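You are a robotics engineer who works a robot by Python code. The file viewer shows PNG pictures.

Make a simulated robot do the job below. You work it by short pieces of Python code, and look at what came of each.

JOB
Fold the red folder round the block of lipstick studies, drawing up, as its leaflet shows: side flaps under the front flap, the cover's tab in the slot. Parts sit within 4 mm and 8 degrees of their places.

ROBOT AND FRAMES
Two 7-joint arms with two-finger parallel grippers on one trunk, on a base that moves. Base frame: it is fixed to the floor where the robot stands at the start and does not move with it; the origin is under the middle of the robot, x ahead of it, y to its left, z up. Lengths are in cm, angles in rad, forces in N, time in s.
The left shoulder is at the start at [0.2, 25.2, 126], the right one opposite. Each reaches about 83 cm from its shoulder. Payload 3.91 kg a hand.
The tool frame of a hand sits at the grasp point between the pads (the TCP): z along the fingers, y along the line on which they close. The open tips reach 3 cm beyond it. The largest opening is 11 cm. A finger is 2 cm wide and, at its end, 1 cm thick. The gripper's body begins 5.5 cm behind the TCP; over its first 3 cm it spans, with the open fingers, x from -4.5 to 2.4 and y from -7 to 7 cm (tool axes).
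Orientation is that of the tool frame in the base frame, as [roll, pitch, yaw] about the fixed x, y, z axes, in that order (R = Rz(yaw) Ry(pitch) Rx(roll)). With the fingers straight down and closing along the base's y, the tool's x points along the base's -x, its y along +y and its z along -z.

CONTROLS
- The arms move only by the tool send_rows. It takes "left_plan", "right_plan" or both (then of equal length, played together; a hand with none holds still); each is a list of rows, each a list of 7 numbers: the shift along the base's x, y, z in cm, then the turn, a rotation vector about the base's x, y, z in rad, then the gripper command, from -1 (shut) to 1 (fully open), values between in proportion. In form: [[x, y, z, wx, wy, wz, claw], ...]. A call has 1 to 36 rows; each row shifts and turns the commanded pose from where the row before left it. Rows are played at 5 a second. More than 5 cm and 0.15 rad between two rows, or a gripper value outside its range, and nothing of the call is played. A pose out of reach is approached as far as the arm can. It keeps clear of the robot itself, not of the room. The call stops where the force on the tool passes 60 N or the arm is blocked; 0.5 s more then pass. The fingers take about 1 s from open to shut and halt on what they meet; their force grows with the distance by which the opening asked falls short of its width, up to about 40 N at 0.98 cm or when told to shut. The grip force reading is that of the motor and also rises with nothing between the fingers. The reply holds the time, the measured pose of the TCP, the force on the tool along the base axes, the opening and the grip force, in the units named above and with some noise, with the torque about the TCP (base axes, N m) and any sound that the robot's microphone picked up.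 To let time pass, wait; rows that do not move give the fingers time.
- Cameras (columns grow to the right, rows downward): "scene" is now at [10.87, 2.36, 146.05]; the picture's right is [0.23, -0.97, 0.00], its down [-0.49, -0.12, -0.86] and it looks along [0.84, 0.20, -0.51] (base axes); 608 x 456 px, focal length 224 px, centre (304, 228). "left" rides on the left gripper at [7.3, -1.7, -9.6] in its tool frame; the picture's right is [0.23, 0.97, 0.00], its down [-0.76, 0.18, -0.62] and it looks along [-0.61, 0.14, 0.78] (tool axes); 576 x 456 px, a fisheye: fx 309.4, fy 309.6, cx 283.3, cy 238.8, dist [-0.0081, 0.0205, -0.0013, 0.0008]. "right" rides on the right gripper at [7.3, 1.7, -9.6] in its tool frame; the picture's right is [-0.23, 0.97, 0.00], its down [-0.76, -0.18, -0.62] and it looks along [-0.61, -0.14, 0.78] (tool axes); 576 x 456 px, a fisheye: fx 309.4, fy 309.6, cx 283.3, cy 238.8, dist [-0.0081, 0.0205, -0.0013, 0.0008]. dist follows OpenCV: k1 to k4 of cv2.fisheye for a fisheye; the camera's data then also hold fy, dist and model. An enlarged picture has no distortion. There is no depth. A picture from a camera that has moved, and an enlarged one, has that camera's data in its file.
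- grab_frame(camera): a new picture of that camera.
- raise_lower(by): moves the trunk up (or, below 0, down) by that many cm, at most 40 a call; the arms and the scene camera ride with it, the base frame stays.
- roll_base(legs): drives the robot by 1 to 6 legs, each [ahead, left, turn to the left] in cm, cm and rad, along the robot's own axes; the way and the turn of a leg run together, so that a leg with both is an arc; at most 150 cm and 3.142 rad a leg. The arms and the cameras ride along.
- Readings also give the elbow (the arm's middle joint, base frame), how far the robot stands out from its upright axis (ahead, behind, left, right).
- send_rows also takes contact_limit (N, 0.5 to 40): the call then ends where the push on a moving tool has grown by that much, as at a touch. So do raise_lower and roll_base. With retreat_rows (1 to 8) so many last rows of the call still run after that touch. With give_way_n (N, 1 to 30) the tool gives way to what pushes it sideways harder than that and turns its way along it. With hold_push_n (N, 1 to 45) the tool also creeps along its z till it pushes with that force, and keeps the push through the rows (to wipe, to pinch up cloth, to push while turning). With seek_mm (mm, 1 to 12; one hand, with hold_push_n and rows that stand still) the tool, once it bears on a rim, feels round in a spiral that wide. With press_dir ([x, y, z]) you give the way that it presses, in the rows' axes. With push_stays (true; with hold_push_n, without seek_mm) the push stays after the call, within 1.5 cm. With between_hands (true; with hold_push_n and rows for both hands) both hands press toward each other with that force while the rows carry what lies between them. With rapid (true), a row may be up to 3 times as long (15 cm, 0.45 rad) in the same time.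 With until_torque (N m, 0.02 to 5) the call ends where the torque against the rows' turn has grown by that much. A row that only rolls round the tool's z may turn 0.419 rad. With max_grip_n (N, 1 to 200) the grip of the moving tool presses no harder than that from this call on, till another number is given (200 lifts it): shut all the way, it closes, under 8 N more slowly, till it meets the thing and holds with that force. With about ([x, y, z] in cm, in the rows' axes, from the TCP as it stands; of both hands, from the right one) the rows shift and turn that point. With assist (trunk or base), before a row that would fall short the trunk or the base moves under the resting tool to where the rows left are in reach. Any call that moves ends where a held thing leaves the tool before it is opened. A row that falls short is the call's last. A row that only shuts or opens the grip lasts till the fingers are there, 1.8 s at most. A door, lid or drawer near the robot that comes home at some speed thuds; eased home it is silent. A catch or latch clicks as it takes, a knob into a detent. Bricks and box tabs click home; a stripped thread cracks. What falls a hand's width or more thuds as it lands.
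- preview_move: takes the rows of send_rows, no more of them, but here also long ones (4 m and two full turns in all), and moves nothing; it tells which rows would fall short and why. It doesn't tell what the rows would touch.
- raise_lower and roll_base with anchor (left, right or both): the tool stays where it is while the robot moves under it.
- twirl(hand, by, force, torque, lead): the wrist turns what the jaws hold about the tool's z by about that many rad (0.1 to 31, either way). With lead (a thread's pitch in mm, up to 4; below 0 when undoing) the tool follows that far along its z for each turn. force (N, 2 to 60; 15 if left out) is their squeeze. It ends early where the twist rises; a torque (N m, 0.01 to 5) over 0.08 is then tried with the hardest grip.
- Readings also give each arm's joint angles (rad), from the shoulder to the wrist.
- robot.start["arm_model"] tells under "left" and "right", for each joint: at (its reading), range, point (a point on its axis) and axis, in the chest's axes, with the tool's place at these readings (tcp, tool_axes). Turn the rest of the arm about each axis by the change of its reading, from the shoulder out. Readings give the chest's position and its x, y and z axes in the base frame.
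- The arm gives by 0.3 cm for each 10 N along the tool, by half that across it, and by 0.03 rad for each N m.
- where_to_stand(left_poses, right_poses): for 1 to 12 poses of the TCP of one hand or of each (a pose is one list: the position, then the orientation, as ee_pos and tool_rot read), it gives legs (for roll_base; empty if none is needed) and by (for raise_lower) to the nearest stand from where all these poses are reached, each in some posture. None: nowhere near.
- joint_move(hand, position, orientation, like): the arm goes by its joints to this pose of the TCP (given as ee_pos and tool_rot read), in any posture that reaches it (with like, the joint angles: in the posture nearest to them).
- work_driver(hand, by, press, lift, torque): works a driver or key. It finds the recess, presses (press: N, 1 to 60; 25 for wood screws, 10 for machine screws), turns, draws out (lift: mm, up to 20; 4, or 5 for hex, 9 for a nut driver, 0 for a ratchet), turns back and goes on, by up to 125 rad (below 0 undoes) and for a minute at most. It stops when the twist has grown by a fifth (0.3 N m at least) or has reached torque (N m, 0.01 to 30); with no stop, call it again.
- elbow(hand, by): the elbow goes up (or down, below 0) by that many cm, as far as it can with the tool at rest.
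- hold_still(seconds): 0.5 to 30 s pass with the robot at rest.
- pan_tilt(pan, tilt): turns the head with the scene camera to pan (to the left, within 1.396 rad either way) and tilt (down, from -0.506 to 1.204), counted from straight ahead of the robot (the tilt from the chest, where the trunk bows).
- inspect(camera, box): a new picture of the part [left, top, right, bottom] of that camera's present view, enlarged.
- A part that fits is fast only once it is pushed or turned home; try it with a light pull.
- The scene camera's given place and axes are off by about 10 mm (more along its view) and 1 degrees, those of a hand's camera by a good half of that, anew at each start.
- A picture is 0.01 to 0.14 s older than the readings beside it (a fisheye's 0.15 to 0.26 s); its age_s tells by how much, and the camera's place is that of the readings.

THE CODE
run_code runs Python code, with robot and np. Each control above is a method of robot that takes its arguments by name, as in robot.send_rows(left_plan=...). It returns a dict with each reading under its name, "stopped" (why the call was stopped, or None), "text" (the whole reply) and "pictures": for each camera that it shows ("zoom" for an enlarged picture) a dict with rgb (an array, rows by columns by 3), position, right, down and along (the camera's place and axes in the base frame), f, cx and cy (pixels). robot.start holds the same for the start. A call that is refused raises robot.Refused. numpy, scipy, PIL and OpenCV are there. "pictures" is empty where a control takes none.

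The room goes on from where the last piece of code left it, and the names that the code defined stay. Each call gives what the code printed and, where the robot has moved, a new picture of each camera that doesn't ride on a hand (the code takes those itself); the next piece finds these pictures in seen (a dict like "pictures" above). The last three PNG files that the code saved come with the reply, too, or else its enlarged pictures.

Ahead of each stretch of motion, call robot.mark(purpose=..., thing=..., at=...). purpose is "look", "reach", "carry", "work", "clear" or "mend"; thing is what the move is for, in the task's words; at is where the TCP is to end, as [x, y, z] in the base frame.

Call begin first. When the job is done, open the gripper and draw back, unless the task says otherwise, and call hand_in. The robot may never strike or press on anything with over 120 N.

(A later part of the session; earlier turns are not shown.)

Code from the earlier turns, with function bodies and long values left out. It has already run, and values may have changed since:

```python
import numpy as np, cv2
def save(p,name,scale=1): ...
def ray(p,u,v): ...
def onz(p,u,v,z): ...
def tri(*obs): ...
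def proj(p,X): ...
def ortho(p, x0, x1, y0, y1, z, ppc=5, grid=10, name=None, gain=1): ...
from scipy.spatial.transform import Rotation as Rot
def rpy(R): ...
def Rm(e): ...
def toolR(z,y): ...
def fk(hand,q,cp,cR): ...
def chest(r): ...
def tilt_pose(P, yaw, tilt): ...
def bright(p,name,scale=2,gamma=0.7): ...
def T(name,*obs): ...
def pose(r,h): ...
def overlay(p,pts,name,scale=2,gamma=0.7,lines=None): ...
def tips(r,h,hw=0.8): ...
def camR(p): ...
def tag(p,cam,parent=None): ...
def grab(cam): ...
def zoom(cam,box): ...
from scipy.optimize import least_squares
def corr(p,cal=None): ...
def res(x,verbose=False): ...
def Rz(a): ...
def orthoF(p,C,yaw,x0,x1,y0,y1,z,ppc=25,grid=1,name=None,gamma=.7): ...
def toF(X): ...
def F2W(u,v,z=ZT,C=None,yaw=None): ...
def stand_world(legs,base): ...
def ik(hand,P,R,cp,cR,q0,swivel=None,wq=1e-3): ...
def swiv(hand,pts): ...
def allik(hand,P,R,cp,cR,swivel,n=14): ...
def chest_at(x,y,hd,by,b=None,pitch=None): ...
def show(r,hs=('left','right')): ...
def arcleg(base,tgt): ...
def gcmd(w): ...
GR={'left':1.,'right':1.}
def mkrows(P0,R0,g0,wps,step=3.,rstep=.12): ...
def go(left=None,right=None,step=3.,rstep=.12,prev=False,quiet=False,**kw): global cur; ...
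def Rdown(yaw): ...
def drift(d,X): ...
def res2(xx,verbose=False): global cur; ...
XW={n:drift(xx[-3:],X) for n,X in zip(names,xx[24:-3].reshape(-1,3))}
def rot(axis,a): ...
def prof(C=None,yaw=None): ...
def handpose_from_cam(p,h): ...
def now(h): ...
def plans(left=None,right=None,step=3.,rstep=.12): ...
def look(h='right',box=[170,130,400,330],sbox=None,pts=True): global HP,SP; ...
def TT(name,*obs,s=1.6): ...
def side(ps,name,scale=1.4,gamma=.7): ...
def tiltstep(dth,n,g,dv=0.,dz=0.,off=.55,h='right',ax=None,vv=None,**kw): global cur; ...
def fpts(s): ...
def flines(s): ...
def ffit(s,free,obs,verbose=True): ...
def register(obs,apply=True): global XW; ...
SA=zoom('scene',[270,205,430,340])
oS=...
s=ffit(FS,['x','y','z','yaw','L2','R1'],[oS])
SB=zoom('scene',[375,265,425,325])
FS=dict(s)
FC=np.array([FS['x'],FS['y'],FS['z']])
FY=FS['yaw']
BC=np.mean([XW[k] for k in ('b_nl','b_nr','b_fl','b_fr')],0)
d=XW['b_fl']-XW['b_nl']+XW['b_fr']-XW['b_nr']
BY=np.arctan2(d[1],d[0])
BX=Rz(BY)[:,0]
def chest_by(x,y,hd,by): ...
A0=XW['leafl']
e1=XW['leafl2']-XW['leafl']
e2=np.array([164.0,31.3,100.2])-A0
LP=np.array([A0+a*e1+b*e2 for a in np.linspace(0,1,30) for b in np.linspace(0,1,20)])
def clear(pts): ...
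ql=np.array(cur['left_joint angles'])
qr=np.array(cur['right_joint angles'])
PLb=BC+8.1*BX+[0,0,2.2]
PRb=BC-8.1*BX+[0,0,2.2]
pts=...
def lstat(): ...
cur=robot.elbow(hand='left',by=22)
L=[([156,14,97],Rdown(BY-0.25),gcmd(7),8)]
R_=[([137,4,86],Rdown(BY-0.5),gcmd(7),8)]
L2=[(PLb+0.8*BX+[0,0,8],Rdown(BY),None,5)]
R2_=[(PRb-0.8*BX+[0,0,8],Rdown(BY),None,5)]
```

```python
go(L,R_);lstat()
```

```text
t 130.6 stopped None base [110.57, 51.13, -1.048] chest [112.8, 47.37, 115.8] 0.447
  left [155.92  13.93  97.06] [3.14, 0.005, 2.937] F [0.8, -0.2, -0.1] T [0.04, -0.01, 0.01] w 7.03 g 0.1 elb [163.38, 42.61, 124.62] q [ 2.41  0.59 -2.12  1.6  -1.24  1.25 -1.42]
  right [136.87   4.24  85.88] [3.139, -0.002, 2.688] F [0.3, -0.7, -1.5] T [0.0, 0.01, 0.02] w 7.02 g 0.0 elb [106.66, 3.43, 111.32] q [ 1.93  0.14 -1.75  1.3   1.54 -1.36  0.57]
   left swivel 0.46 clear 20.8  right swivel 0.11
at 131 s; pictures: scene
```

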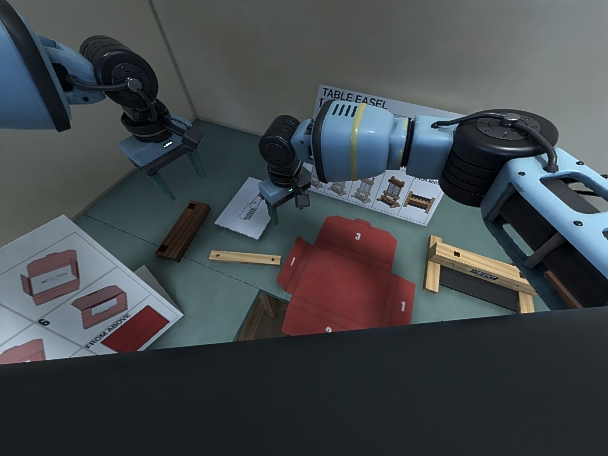

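```python
cur=robot.elbow(hand='left',by=6);lstat()
L2=[(PLb+0.9*BX+[0,0,8.5],Rdown(BY),None,6)];R2_=[(PRb-0.9*BX+[0,0,8.5],Rdown(BY),None,6)]
go(L2,R2_);lstat()
cur=robot.raise_lower(by=-6);show(cur);lstat()
HL=grab('left');HR=grab('right');SA=zoom('scene',[190,140,320,260])
bright(HL,'a.png',2);bright(HR,'b.png',2);bright(SA,'c.png',2)
```

```text
left swivel 0.82 clear 23.3  right swivel 0.11
t 133.6 stopped None base [110.57, 51.13, -1.048] chest [112.77, 47.41, 115.85] 0.446
  left [159.68   1.19  87.03] [3.139, -0.005, -3.093] F [-0.6, -0.2, 0.5] T [0.05, 0.04, -0.01] w 7.03 g 0.0 elb [153.93, 30.69, 114.06] q [ 2.04  0.14 -2.13  0.64 -1.09  1.27 -1.63]
  right [141.91   0.7   86.91] [-3.141, -0.002, -3.091] F [-0.2, -0.6, 0.0] T [0.01, -0.07, 0.02] w 7.02 g 0.1 elb [112.47, 7.04, 111.15] q [ 1.92 -0.06 -1.72  0.87  1.59 -1.4  -0.17]
   left swivel 0.54 clear 16.5  right swivel 0.09
t 134.9 stopped None base [110.57, 51.13, -1.048] chest [113.38, 46.32, 109.95] 0.532
  left [159.58   1.38  80.98] [3.141, -0.005, -3.093] F [-0.4, -0.8, 0.0] T [-0.03, 0.0, -0.04] w 7.03 g 0.0 elb [157.19, 31.25, 106.31] q [ 2.04  0.25 -1.79  0.79 -1.45  1.36 -1.51]
  right [141.83   0.6   81.16] [-3.139, 0.0, -3.094] F [-0.7, -0.2, -0.3] T [0.0, 0.01, -0.01] w 7.02 g 0.1 elb [112.11, 7.83, 97.15] q [ 1.7  -0.07 -1.09  0.97  0.95 -1.72 -0.21]
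   left swivel 0.20 clear 8.9  right swivel -0.62
at 135 s; pictures: scene, a.png, b.png, c.png
```

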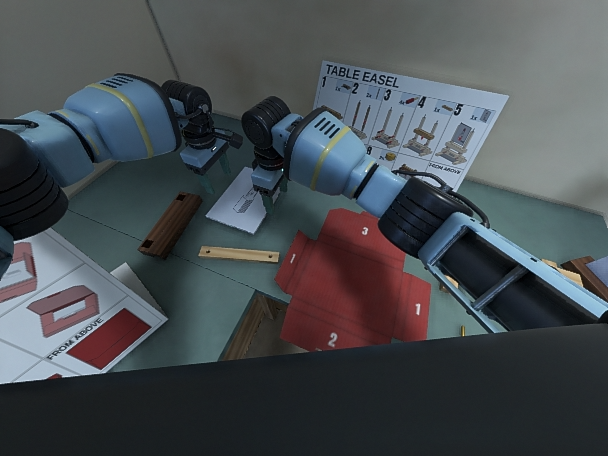

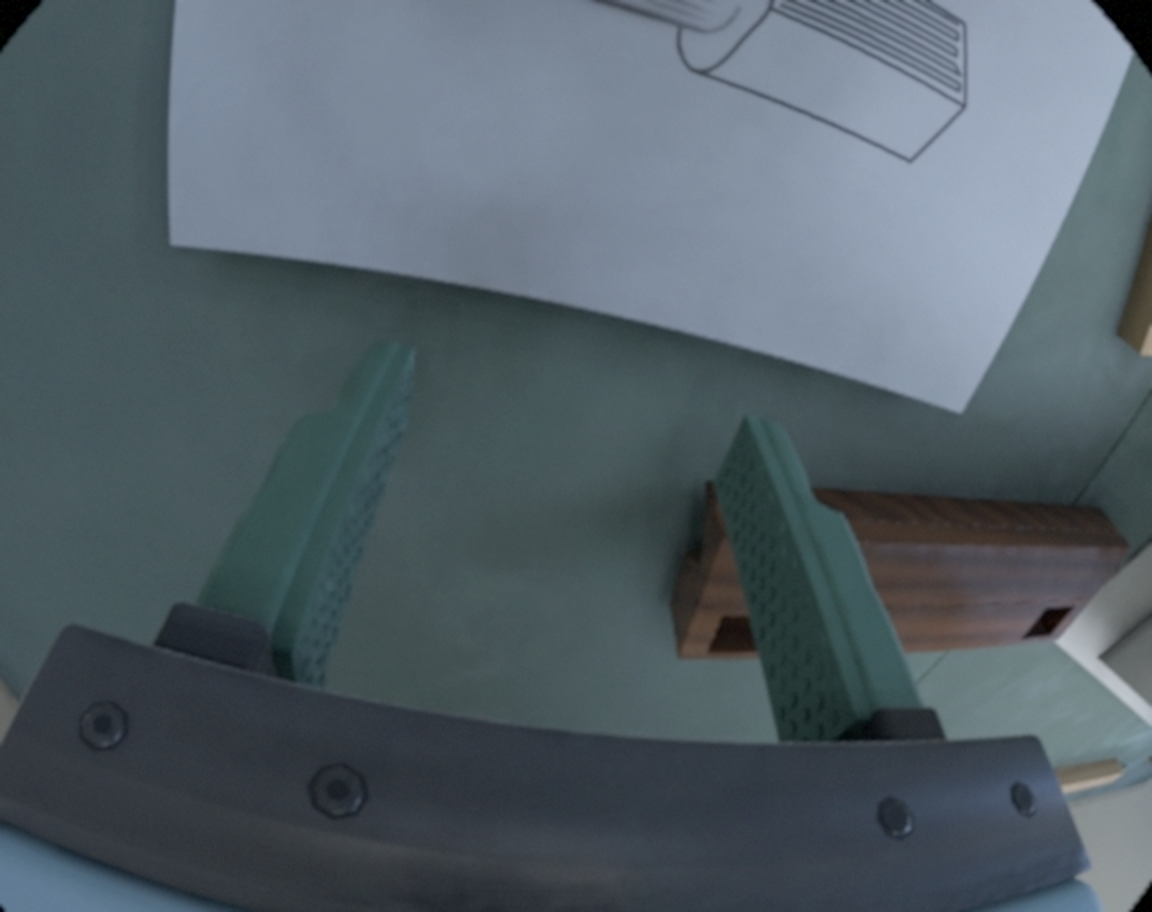

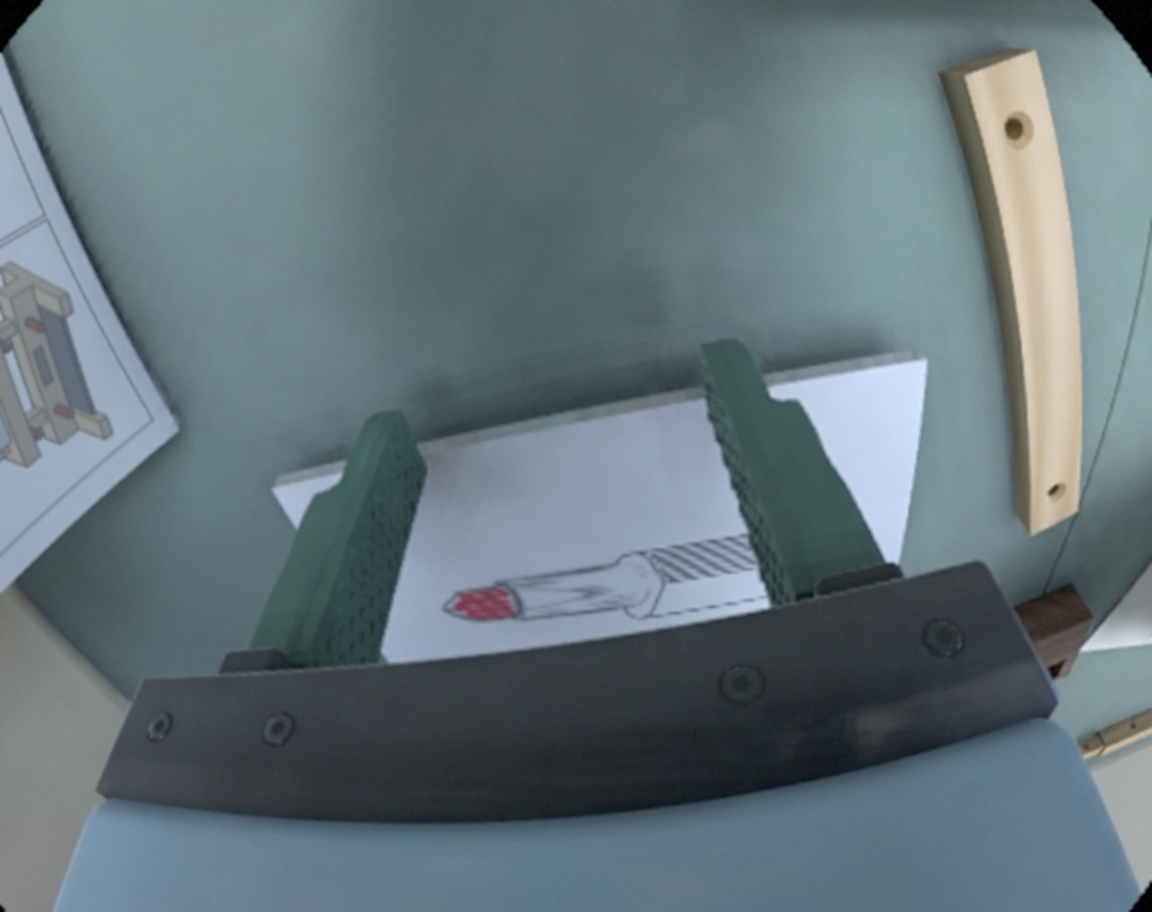

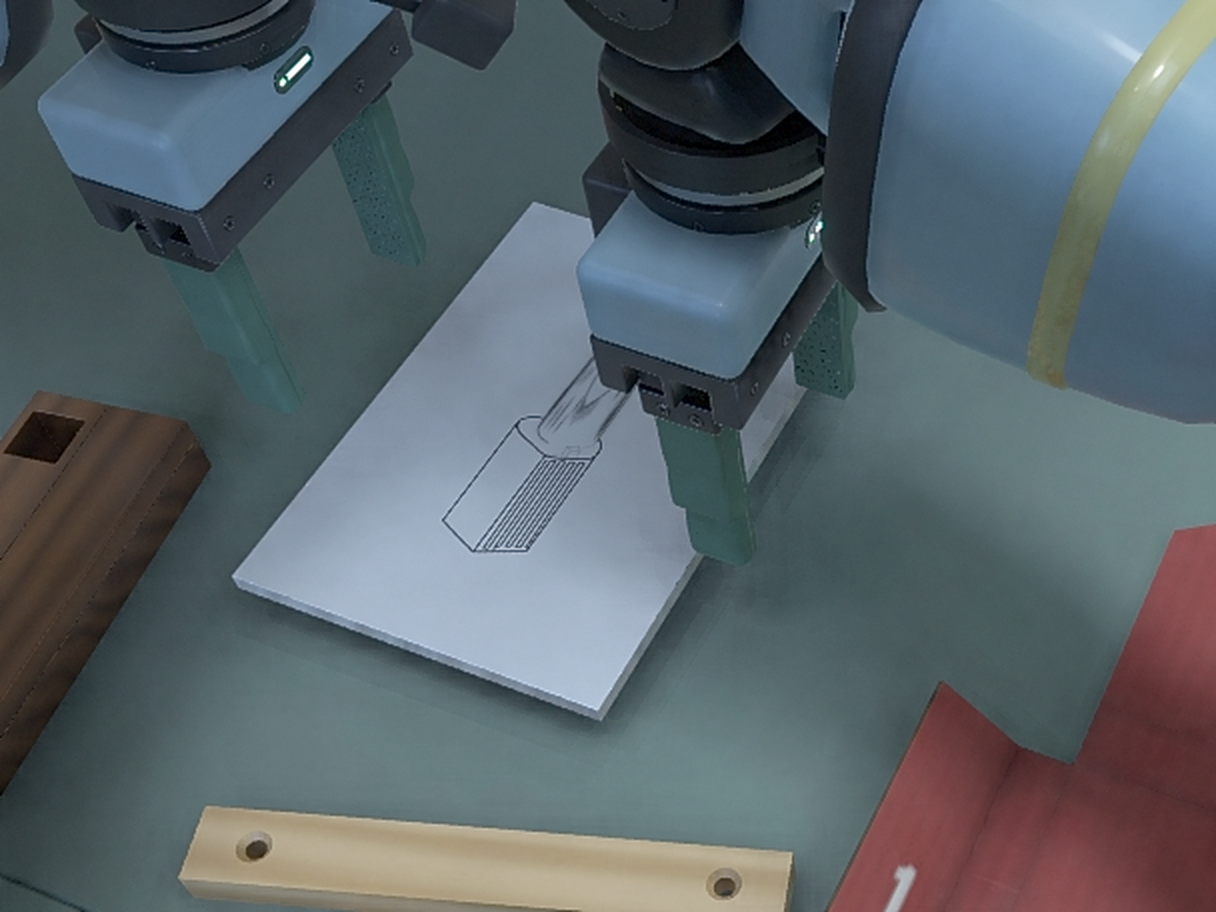

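```python
cur=robot.elbow(hand='left',by=5);lstat()
cur=robot.elbow(hand='right',by=8);lstat();show(cur)
HL=grab('left');HR=grab('right');SA=zoom('scene',[190,140,320,260])
def bpts(b):
    R=Rz(b[3]);return {k:R@np.array([sx*7.1,sy*10.22,0])+b[:3] for k,sx,sy in (('b_nl',-1,1),('b_nr',-1,-1),('b_fl',1,1),('b_fr',1,-1))}
def bfit(b0,obs,free=[0,1,2,3]):
    cs=[corr(o[0]) for o in obs]
    def f(x):
        b=np.array(b0,float);b[free]=x;o=bpts(b);return np.concatenate([proj(c,o[k])*sc-uv for c,(p,sc,dd) in zip(cs,obs) for k,uv in dd.items()])
    so=least_squares(f,np.array(b0,float)[free]);b=np.array(b0,float);b[free]=so.x;print('block',b[:3],np.degrees(b[3]).round(2),np.round(so.fun));return b
bright(HL,'a.png',2);bright(HR,'b.png',2);SL=zoom('scene',[0,200,200,390]);bright(SL,'c.png',1.5)
```

```text
left swivel 0.69 clear 12.7  right swivel -0.62
   left swivel 0.69 clear 12.8  right swivel 0.08
t 138.1 stopped None base [110.57, 51.13, -1.048] chest [113.28, 46.31, 109.9] 0.534
  left [159.6    1.44  80.87] [3.14, -0.005, -3.093] F [0.3, 0.6, -0.2] T [0.02, -0.01, 0.01] w 7.03 g 0.1 elb [155.47, 30.1, 110.15] q [ 2.2   0.17 -2.29  0.79 -0.97  1.18 -1.58]
  right [141.92   0.72  81.01] [-3.137, -0.002, -3.094] F [-0.3, -0.1, 0.4] T [0.0, -0.02, -0.02] w 7.02 g 0.1 elb [111.76, 5.66, 105.09] q [ 2.01 -0.02 -1.71  0.97  1.56 -1.4  -0.1 ]
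at 138 s; pictures: scene, a.png, b.png, c.png
```

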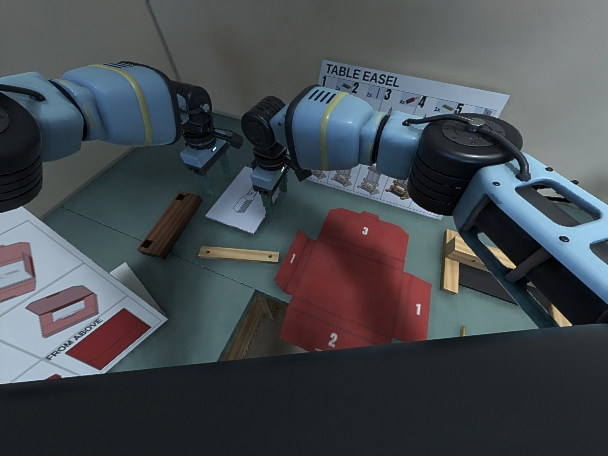

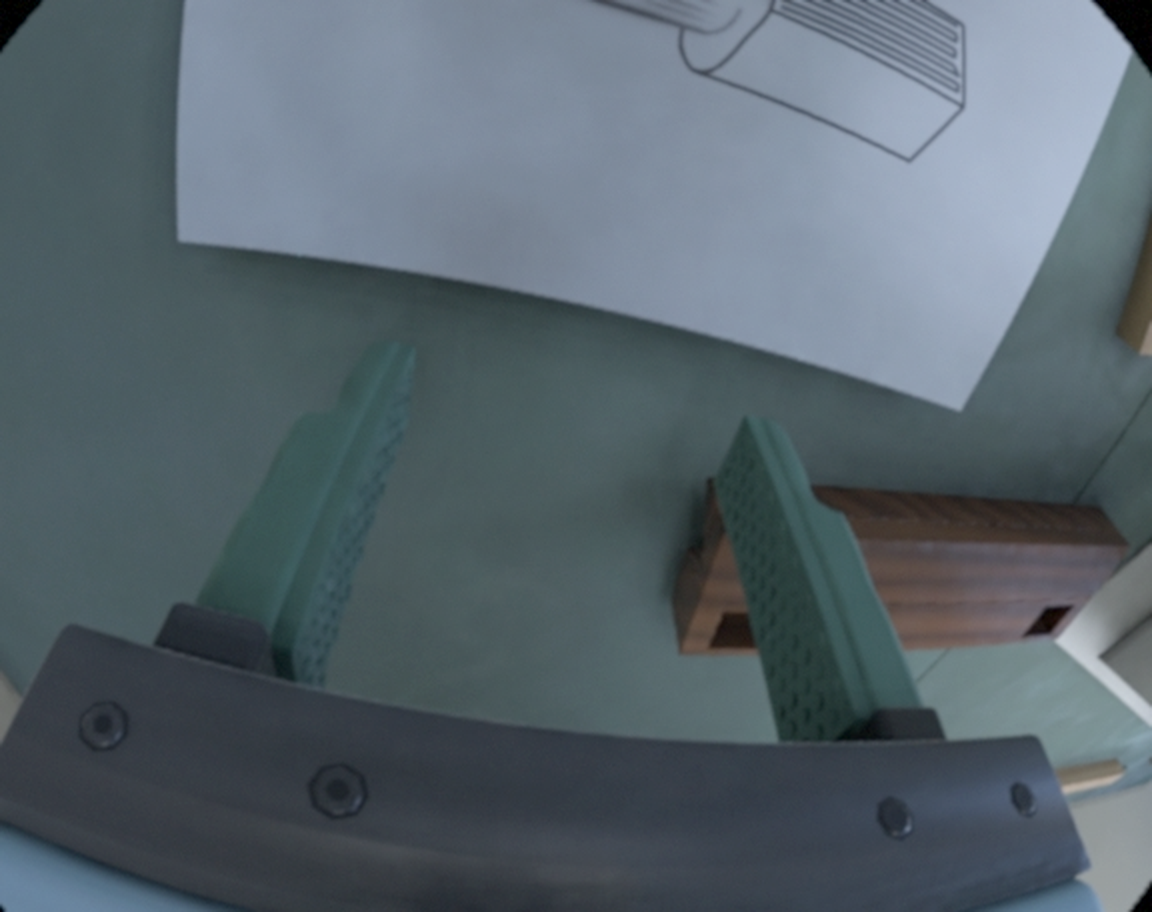

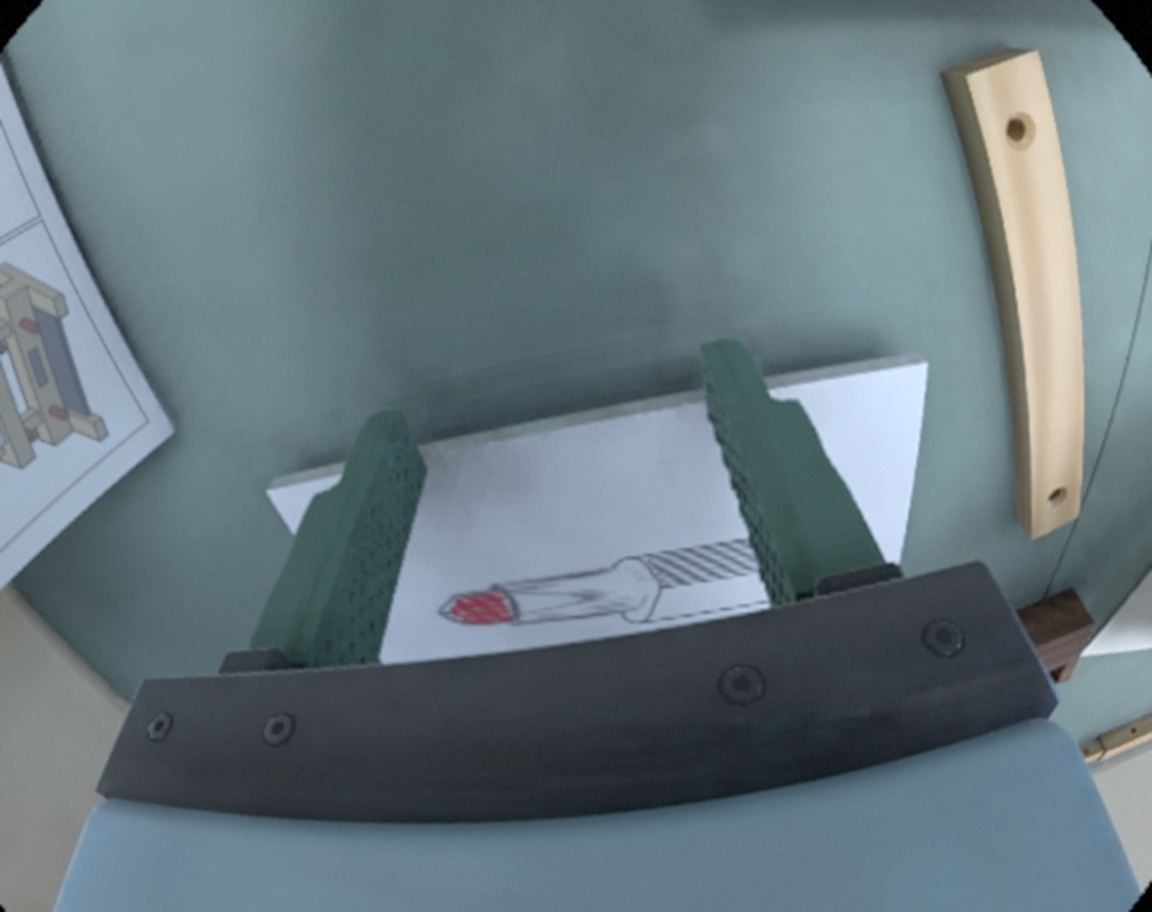

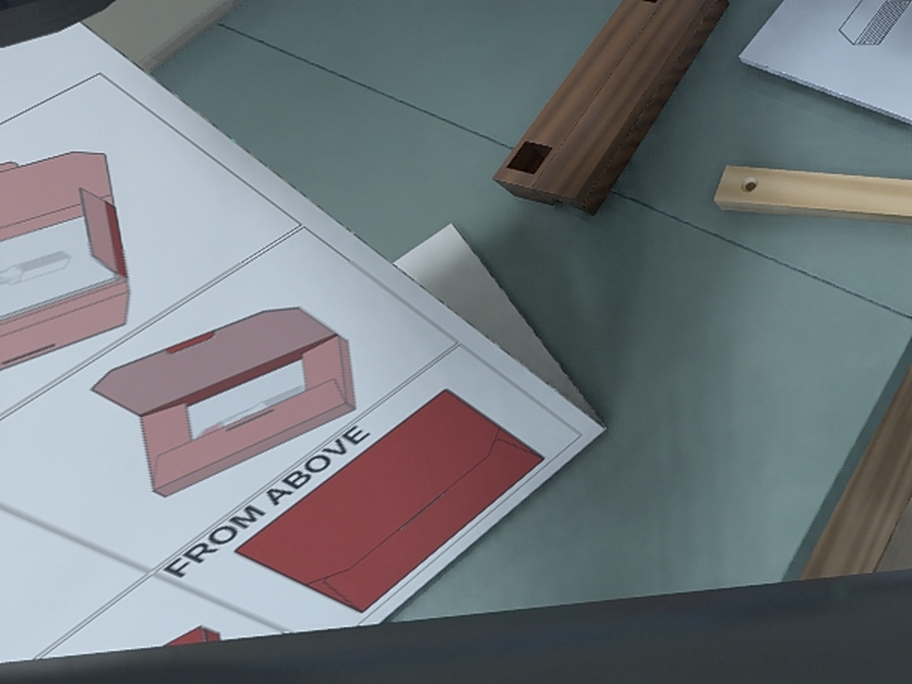

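```python
b0=list(BC)+[BY]
bl=bfit(b0,[(HL,2,dict(b_fr=(178,241),b_fl=(961,410)))]);br=bfit(b0,[(HR,2,dict(b_nr=(266,491),b_nl=(928,364)))])
bs=bfit(b0,[(SA,2,dict(b_fr=(533,202),b_fl=(232,576),b_nl=(600,710)))])
print(now('left')[0],now('right')[0],onz(corr(SL),605/1.5,429/1.5,74.5),XW['leafl'])
```

```text
block [150.67   1.29  76.28] 2.86 [-0.  0.  0. -0.]
block [150.68   1.35  76.19] 2.59 [ 0.  0. -0.  0.]
block [150.73   1.14  76.23] 2.9 [ 0. -1.  1.  1. -1. -0.]
[159.66   1.47  80.94] [141.86   0.73  81.05] [148.9   35.46  74.5 ] [148.95  35.54  74.58]
at 138 s; pictures: none, as the robot has not moved
```

```python
BC=np.array([150.68,1.32,76.23]);BY=np.radians(2.72);BX=Rz(BY)[:,0]
PLb=BC+8.35*BX+[0,0,2.25];PRb=BC-8.35*BX+[0,0,2.25]
robot.mark(purpose='reach',thing='block of lipstick studies',at=list(PRb))
go([(PLb+.3*BX+[0,0,1],Rdown(BY),None,2),(PLb,None,None,3)],[(PRb-.3*BX+[0,0,1],Rdown(BY),None,2),(PRb,None,None,3)]);lstat()
PL,_=now('left');PR,_=now('right');print(PL,PR)
def carry(rows,F=10,**kw):
    global cur
    PL=np.array(cur['left_ee_pos']);PR=np.array(cur['right_ee_pos'])
    ab=(PL-PR)/2+[0,0,-2.6]
    cur=robot.send_rows(left_plan=[list(map(float,r))+[GR['left']] for r in rows],right_plan=[list(map(float,r))+[GR['right']] for r in rows],hold_push_n=F,between_hands=True,about=list(ab),**kw);show(cur);lstat()
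carry([[0]*6]*6)
HL=zoom('left',[60,60,520,330]);HR=zoom('right',[60,100,520,330]);bright(HL,'a.png',2);bright(HR,'b.png',2)
```

```text
t 139.6 stopped None base [110.57, 51.13, -1.048] chest [113.39, 46.3, 110.08] 0.532
  left [159.04   1.65  78.46] [3.135, 0.004, -3.093] F [-0.8, 0.1, 0.4] T [0.02, 0.0, 0.0] w 7.03 g 0.0 elb [155.55, 30.41, 108.0] q [ 2.13  0.18 -2.19  0.79 -1.09  1.18 -1.54]
  right [142.42   0.66  78.45] [-3.139, -0.002, -3.091] F [0.2, 0.5, -0.1] T [0.0, 0.02, -0.01] w 7.02 g 0.0 elb [112.67, 6.33, 103.71] q [ 1.96 -0.05 -1.72  0.9   1.54 -1.37 -0.13]
   left swivel 0.59 clear 11.3  right swivel 0.06
[159.06   1.66  78.47] [142.32   0.8   78.54]
t 141.1 stopped None base [110.57, 51.13, -1.048] chest [113.38, 46.32, 110.08] 0.532
  left [158.77   1.62  78.45] [3.14, 0.016, -3.089] F [10.6, -0.5, -0.8] T [0.08, -0.22, 0.03] w 7.03 g 0.1 elb [155.58, 30.27, 108.31] q [ 2.14  0.18 -2.2   0.8  -1.1   1.17 -1.52]
  right [142.73   0.6   78.52] [-3.14, -0.013, -3.089] F [-10.0, 1.0, 2.1] T [0.07, 0.2, 0.15] w 7.04 g 0.5 elb [113.66, 6.84, 103.65] q [ 1.95 -0.08 -1.71  0.85  1.54 -1.39 -0.16]
   left swivel 0.59 clear 11.4  right swivel 0.06
at 141 s; pictures: scene, a.png, b.png
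```

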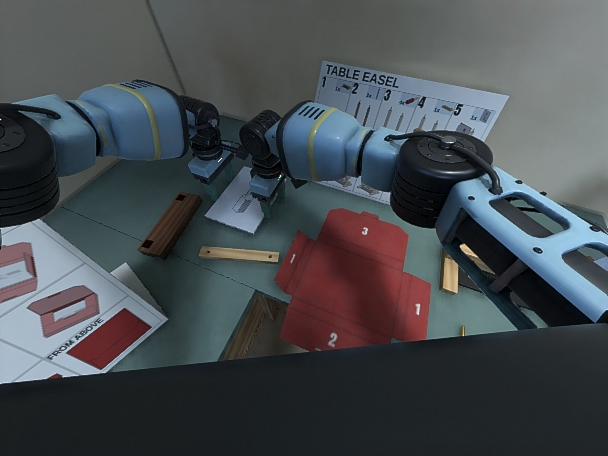

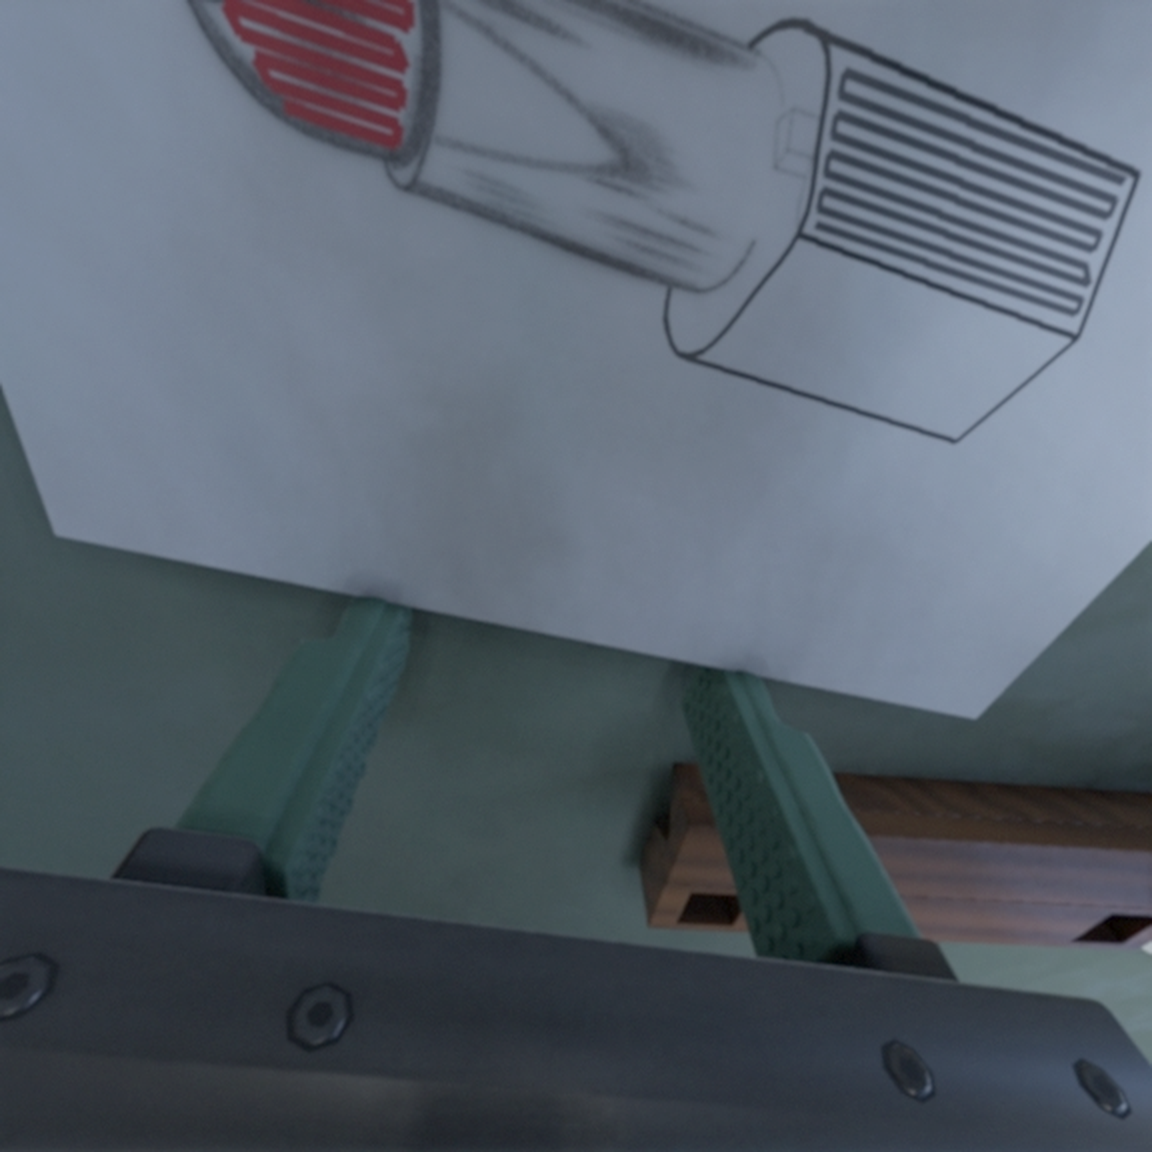

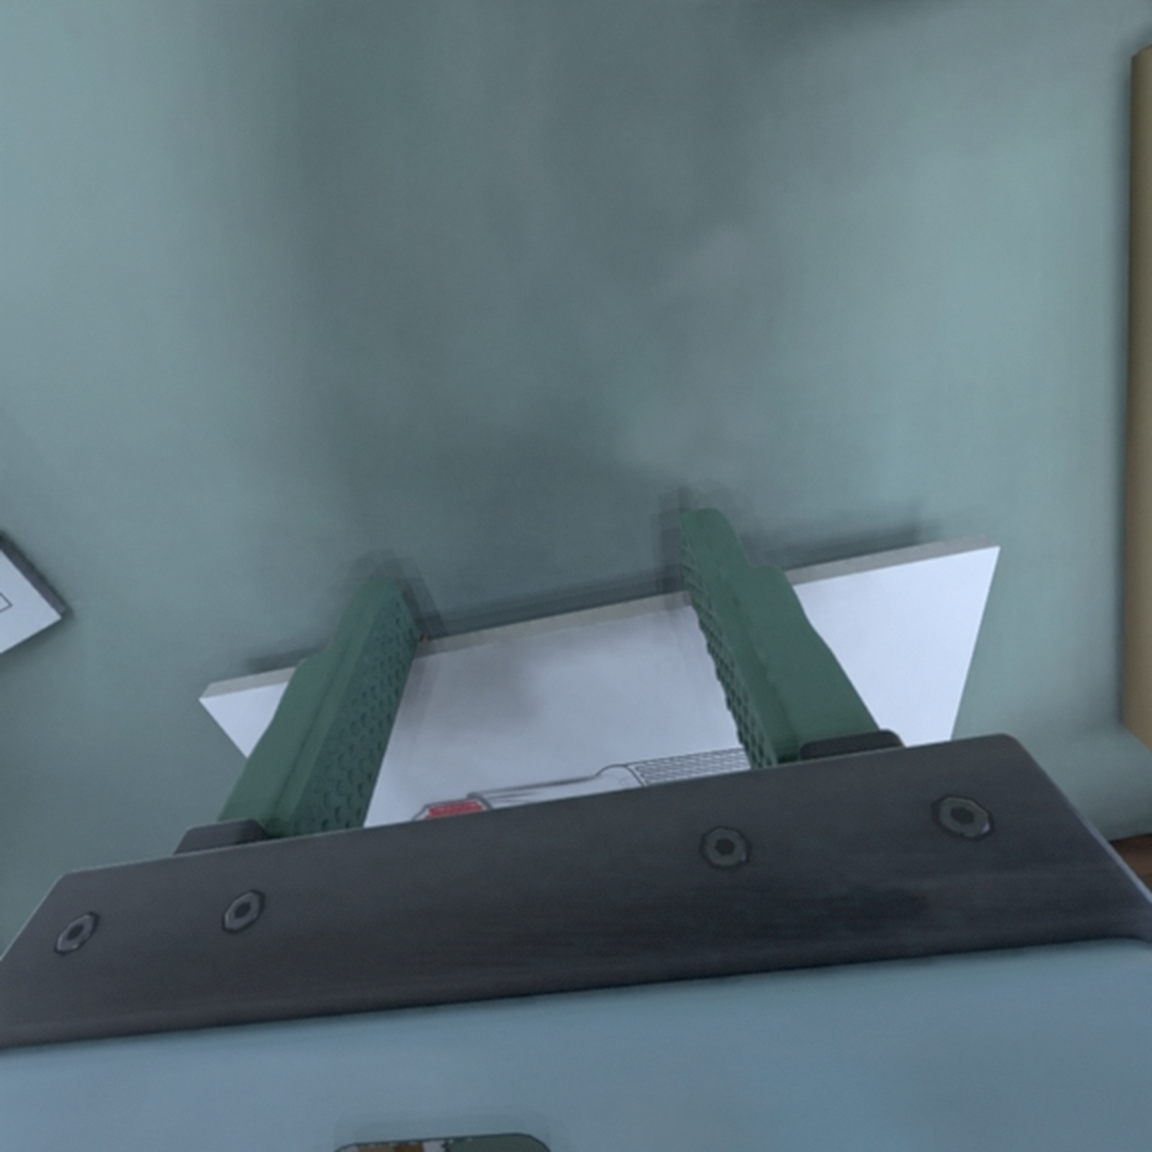

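```python
robot.mark(purpose='carry',thing='block of lipstick studies',at=[117.6,4,77])
carry([[0,0,.5,0,0,0]]*2+[[0,0,1,0,0,0]]*5)
PL=np.array(cur['left_ee_pos']);PR=np.array(cur['right_ee_pos']);C0=(PL+PR)/2;C1=np.array([FC[0],FC[1],C0[2]])
ql=np.array(cur['left_joint angles']);qr=np.array(cur['right_joint angles']);wl=[];wr=[]
for s in np.linspace(0,1,7)[1:]:
    a=s*np.pi/2;C=C0+(C1-C0)*s
    pl=C+Rz(a)@(PL-C0);pr=C+Rz(a)@(PR-C0)
    ql,e,pts=ik('left',pl,Rdown(BY+a),*chest(cur),ql,swivel=.5);qr,e2,pt2=ik('right',pr,Rdown(BY+a),*chest(cur),qr,swivel=0.06)
    print(ql,round(e,1),pts[3],round(clear(pts),1),'|',qr,round(e2,1),pt2[3])
    wl.append((pl,Rdown(BY+a),None,3));wr.append((pr,Rdown(BY+a),None,3))
go(wl,wr,prev=True)
SA=zoom('scene',[170,120,320,260]);bright(SA,'c.png',1.5)
```

```text
t 142.9 stopped None base [110.57, 51.13, -1.048] chest [113.39, 46.3, 110.09] 0.532
  left [158.85   1.7   84.37] [3.14, 0.017, -3.089] F [9.9, -0.4, -0.7] T [0.04, -0.22, 0.01] w 7.03 g 0.0 elb [156.38, 31.02, 112.03] q [ 2.25  0.22 -2.17  0.89 -1.1   1.24 -1.49]
  right [142.74   0.51  84.32] [-3.141, -0.014, -3.093] F [-9.8, 0.1, -1.0] T [-0.05, 0.22, 0.17] w 7.04 g 0.6 elb [112.78, 5.68, 106.52] q [ 2.04 -0.04 -1.65  0.93  1.56 -1.48 -0.12]
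   left swivel 0.57 clear 13.6  right swivel 0.04
[ 2.31  0.33 -2.11  1.3  -1.23  1.18 -0.94] 0.0 [159.3   33.8  114.12] 13.6 | [ 2.05  0.16 -1.67  1.23  1.56 -1.45 -0.28] 0.0 [107.    2.3 107. ]
[ 2.36  0.34 -2.11  1.58 -1.3   1.13 -0.41] 0.0 [159.4   34.33 115.81] 15.1 | [ 2.05  0.31 -1.67  1.44  1.54 -1.45 -0.48] 0.0 [102.3    0.43 107.15]
[ 2.39  0.29 -2.1   1.78 -1.36  1.1   0.1 ] 0.0 [157.95  33.26 116.87] 17.2 | [ 2.05  0.44 -1.68  1.61  1.52 -1.45 -0.7 ] 0.0 [ 98.14  -0.59 107.25]
[ 2.4   0.17 -2.06  1.9  -1.41  1.08  0.61] 0.0 [154.79  30.92 117.45] 19.6 | [ 2.06  0.55 -1.68  1.76  1.5  -1.45 -0.93] 0.0 [ 94.38  -1.03 107.32]
[ 2.4   0.   -2.    1.94 -1.42  1.07  1.09] 0.0 [149.86  28.1  117.62] 22.7 | [ 2.05  0.65 -1.69  1.9   1.49 -1.45 -1.15] 0.0 [ 90.9   -1.06 107.37]
[ 2.4  -0.2  -1.94  1.89 -1.4   1.08  1.52] 0.0 [143.52  25.83 117.42] 26.9 | [ 2.05  0.75 -1.69  2.05  1.47 -1.45 -1.36] 0.0 [ 87.61  -0.75 107.4 ]
every row is in reach
at 143 s; pictures: scene, c.png
```

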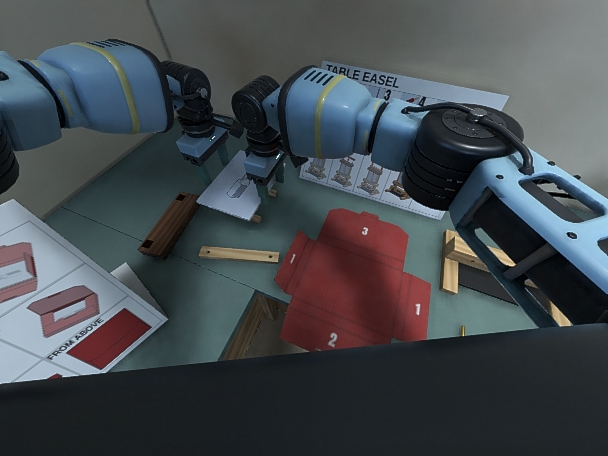

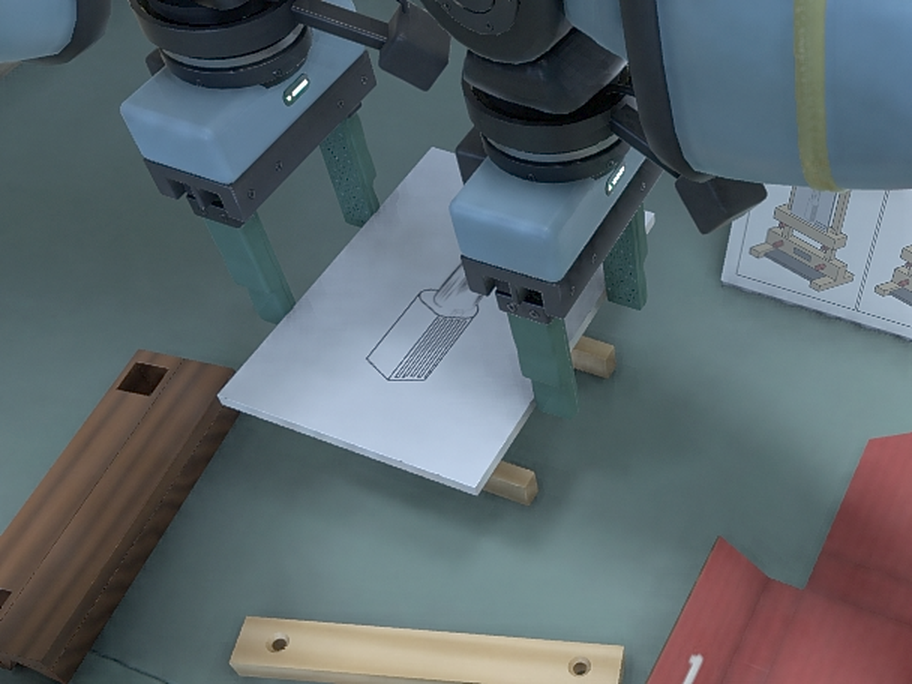

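```python
n=30;s=np.diff((1-np.cos(np.linspace(0,np.pi,n+1)))/2)
D=C1-C0;A=FY+np.pi-BY
carry([list(D*k)+[0,0,A*k] for k in s])
HL=grab('left');HR=grab('right');SA=zoom('scene',[265,195,445,360])
bright(HL,'a.png',2);bright(HR,'b.png',2);bright(SA,'c.png',2)
```

```text
t 148.5 stopped stopped in row 26 (right hand): the arm was blocked (hand on something outside); the commanded pose is now the measured one base [110.57, 51.13, -1.048] chest [113.37, 46.3, 110.08] 0.532
  left [121.78  18.73  84.33] [3.141, 0.021, -1.678] F [0.3, 0.6, -0.2] T [-0.03, -0.01, -0.03] w 7.03 g 0.0 elb [141.8, 28.45, 124.7] q [ 2.66 -0.21 -2.18  1.91 -1.11  0.78  1.11]
  right [119.97   2.96  84.49] [-3.139, -0.022, -1.654] F [-0.6, 0.2, 0.4] T [0.0, 0.01, 0.01] w 7.03 g 0.0 elb [89.66, -0.6, 106.76] q [ 2.03  0.7  -1.66  1.98  1.45 -1.48 -1.25]
   left swivel 0.88 clear 31.5  right swivel 0.04
at 149 s; hardest press of base, trunk or arm so far: 38 N; pictures: scene, a.png, b.png, c.png
```

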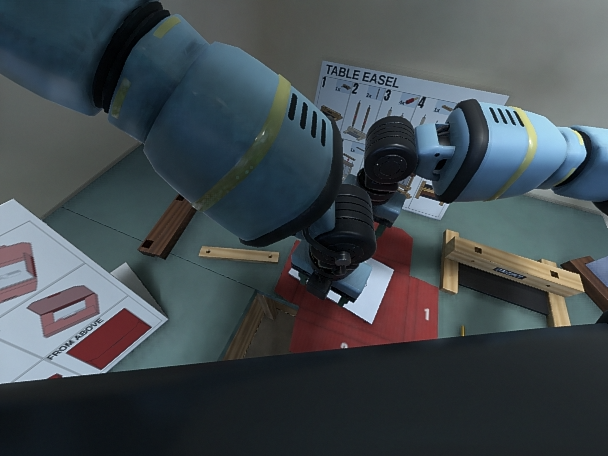

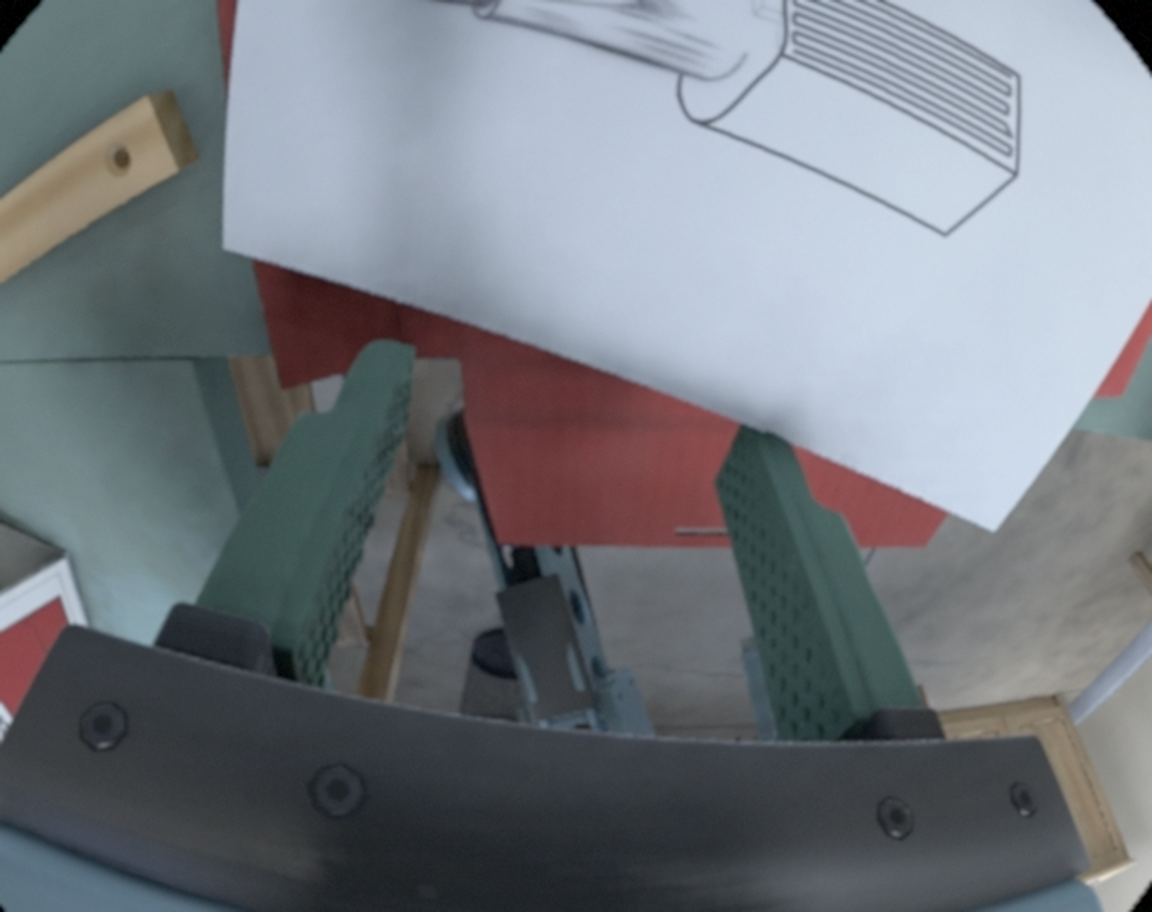

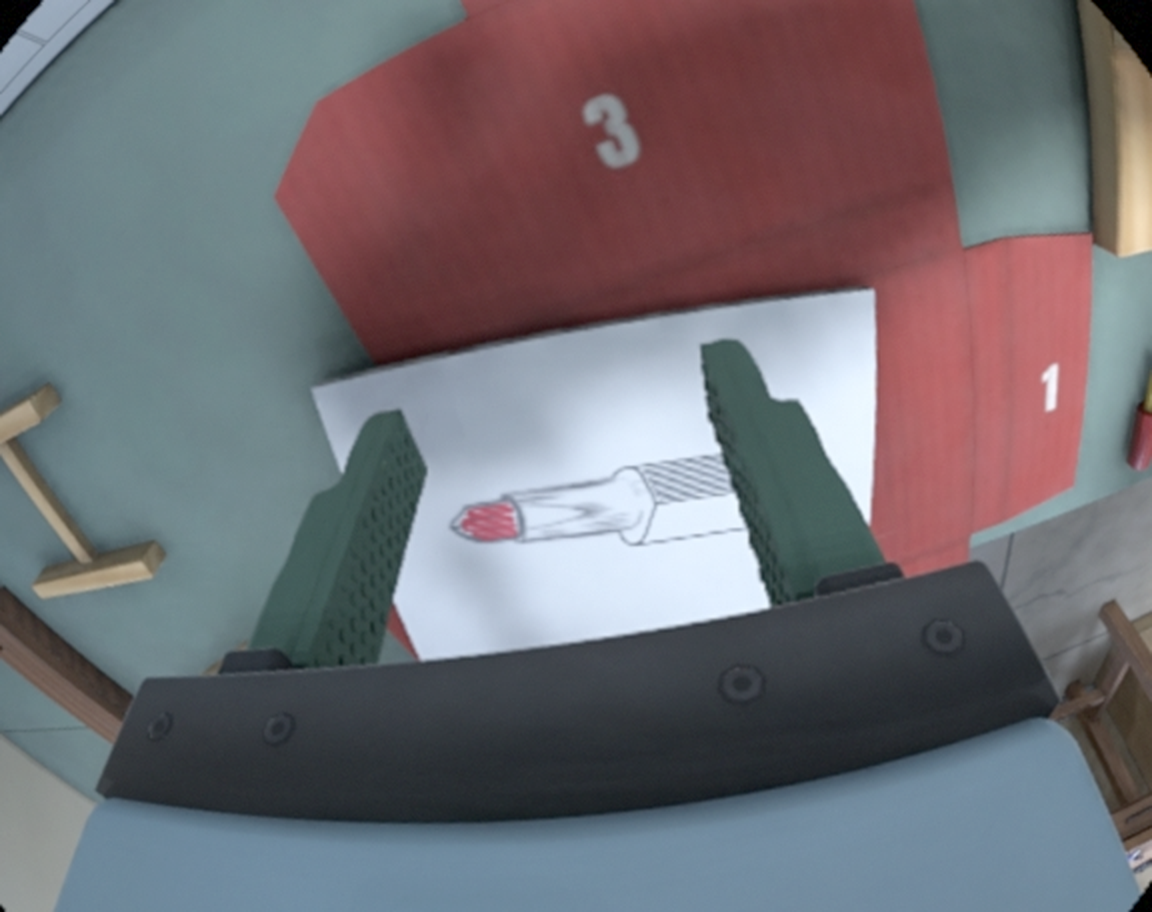

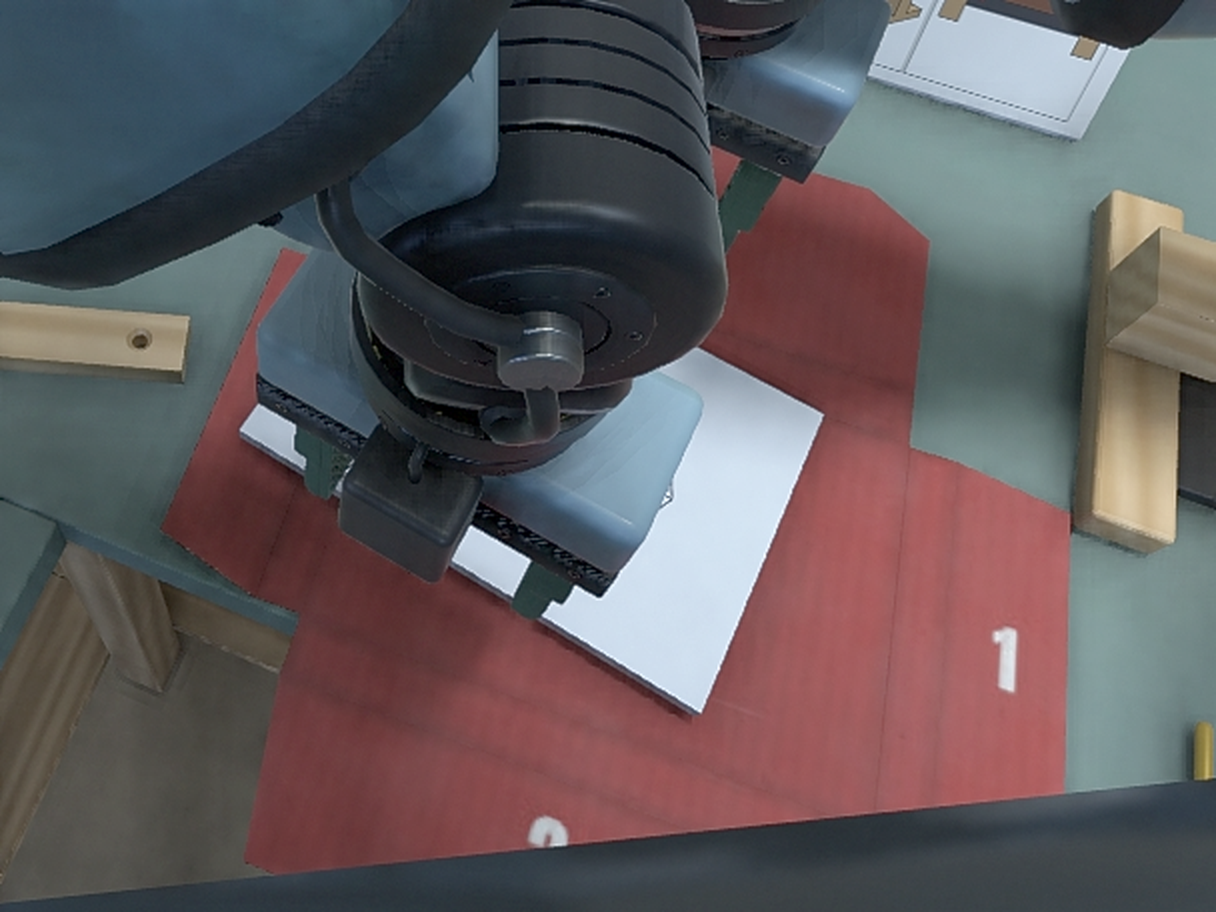

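```python
print(cur['text'])
FS=ffit(FS,['x','y','z','yaw','L2'],[(SA,2,dict(nLf=(299,614),Lef=(163,528),Lec=(281,248),FeL=(245,860),CeR=(869,186),CsR=(929,241),nRc=(911,448),Rec=(1070,513))),
 (HR,2,dict(CsL=(275,197),CeL=(317,101),nRc=(963,248),Rec=(1091,234),Ref=(1074,486),nRf=(970,537))),(HL,2,dict(nLf=(460,359),FeL=(499,544),FeR=(926,546),Lef=(282,389)))])
print(tri((corr(SA),823/2,414/2),(corr(HR),874/2,289/2)),tri((corr(SA),701/2,713/2),(corr(HL),994/2,531/2)),tri((corr(SA),239/2,432/2),(corr(HL),223/2,247/2)))
```

```text
t: 148.5
left_ee_pos: [121.78, 18.73, 84.33]
left_tool_rot: [3.141, 0.021, -1.678]
left_contact_force: [0.3, 0.6, -0.2]
left_wrist_torque: [-0.03, -0.01, -0.03]
left_gripper_width: 7.03
left_grasp_force: 0.0
left_joint angles: [2.66, -0.211, -2.182, 1.909, -1.108, 0.78, 1.107]
left_elbow: [141.8, 28.45, 124.7]
right_ee_pos: [119.97, 2.96, 84.49]
right_tool_rot: [-3.139, -0.022, -1.654]
right_contact_force: [-0.6, 0.2, 0.4]
right_wrist_torque: [0.0, 0.01, 0.01]
right_gripper_width: 7.03
right_grasp_force: 0.0
right_joint angles: [2.033, 0.696, -1.658, 1.976, 1.449, -1.475, -1.248]
right_elbow: [89.66, -0.6, 106.76]
left joints allow a turn about the tool's z of: [4.189, 0.0]
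right joints allow a turn about the tool's z of: [4.189, -1.745]
the left upper arm leant on something, up to 43 N
trunk travel left (down, up): [-35.4, 16.0]
robot x, y, heading: [110.57, 51.13, -1.048]
stands out: [53.6, 30.5, 31.7, 50.8]
chest position: [113.37, 46.3, 110.08]
chest axes: [[0.4287, -0.7477, -0.5072], [0.8676, 0.4973, 0.0001], [0.2521, -0.4401, 0.8619]]
head pan, tilt: [-0.099, 1.0]
hardest press of base, trunk or arm so far: 38 N
stops so far: 1
stopped in row 26 (right hand): the arm was blocked (hand on something outside); the commanded pose is now the measured one
{'x': 115.1, 'y': 13.21, 'z': 74.08, 'yaw': -84.7, 'L2': 35.2} res [  2.   6.   7.   4.  11.  -5.   3.  12.   3.   7.   3.   3.   4.   1.   4.   4.  -5.   6.  -7.   8.   0.  -2.  -2.  -6.  -1.  -5.   3.  -4.  -7.   0.  -1.
  -1.  -3.   0. -17. -11.]
(array([108.94,   5.09,  74.87]), [0.09, 0.09]) (array([111.27,  20.39,  82.38]), [0.9, 0.9]) (array([130.79,  16.97,  77.76]), [0.49, 0.49])
at 149 s; hardest press of base, trunk or arm so far: 38 N; pictures: none, as the robot has not moved
```

```python
HL=grab('left');HR=grab('right');SA=zoom('scene',[265,195,445,360]);print(SA['position'])
bright(HL,'a.png',2);bright(HR,'b.png',2);bright(SA,'c.png',2)
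```

```text
[120.31  32.68 123.33]
at 149 s; hardest press of base, trunk or arm so far: 38 N; pictures: a.png, b.png, c.png
```

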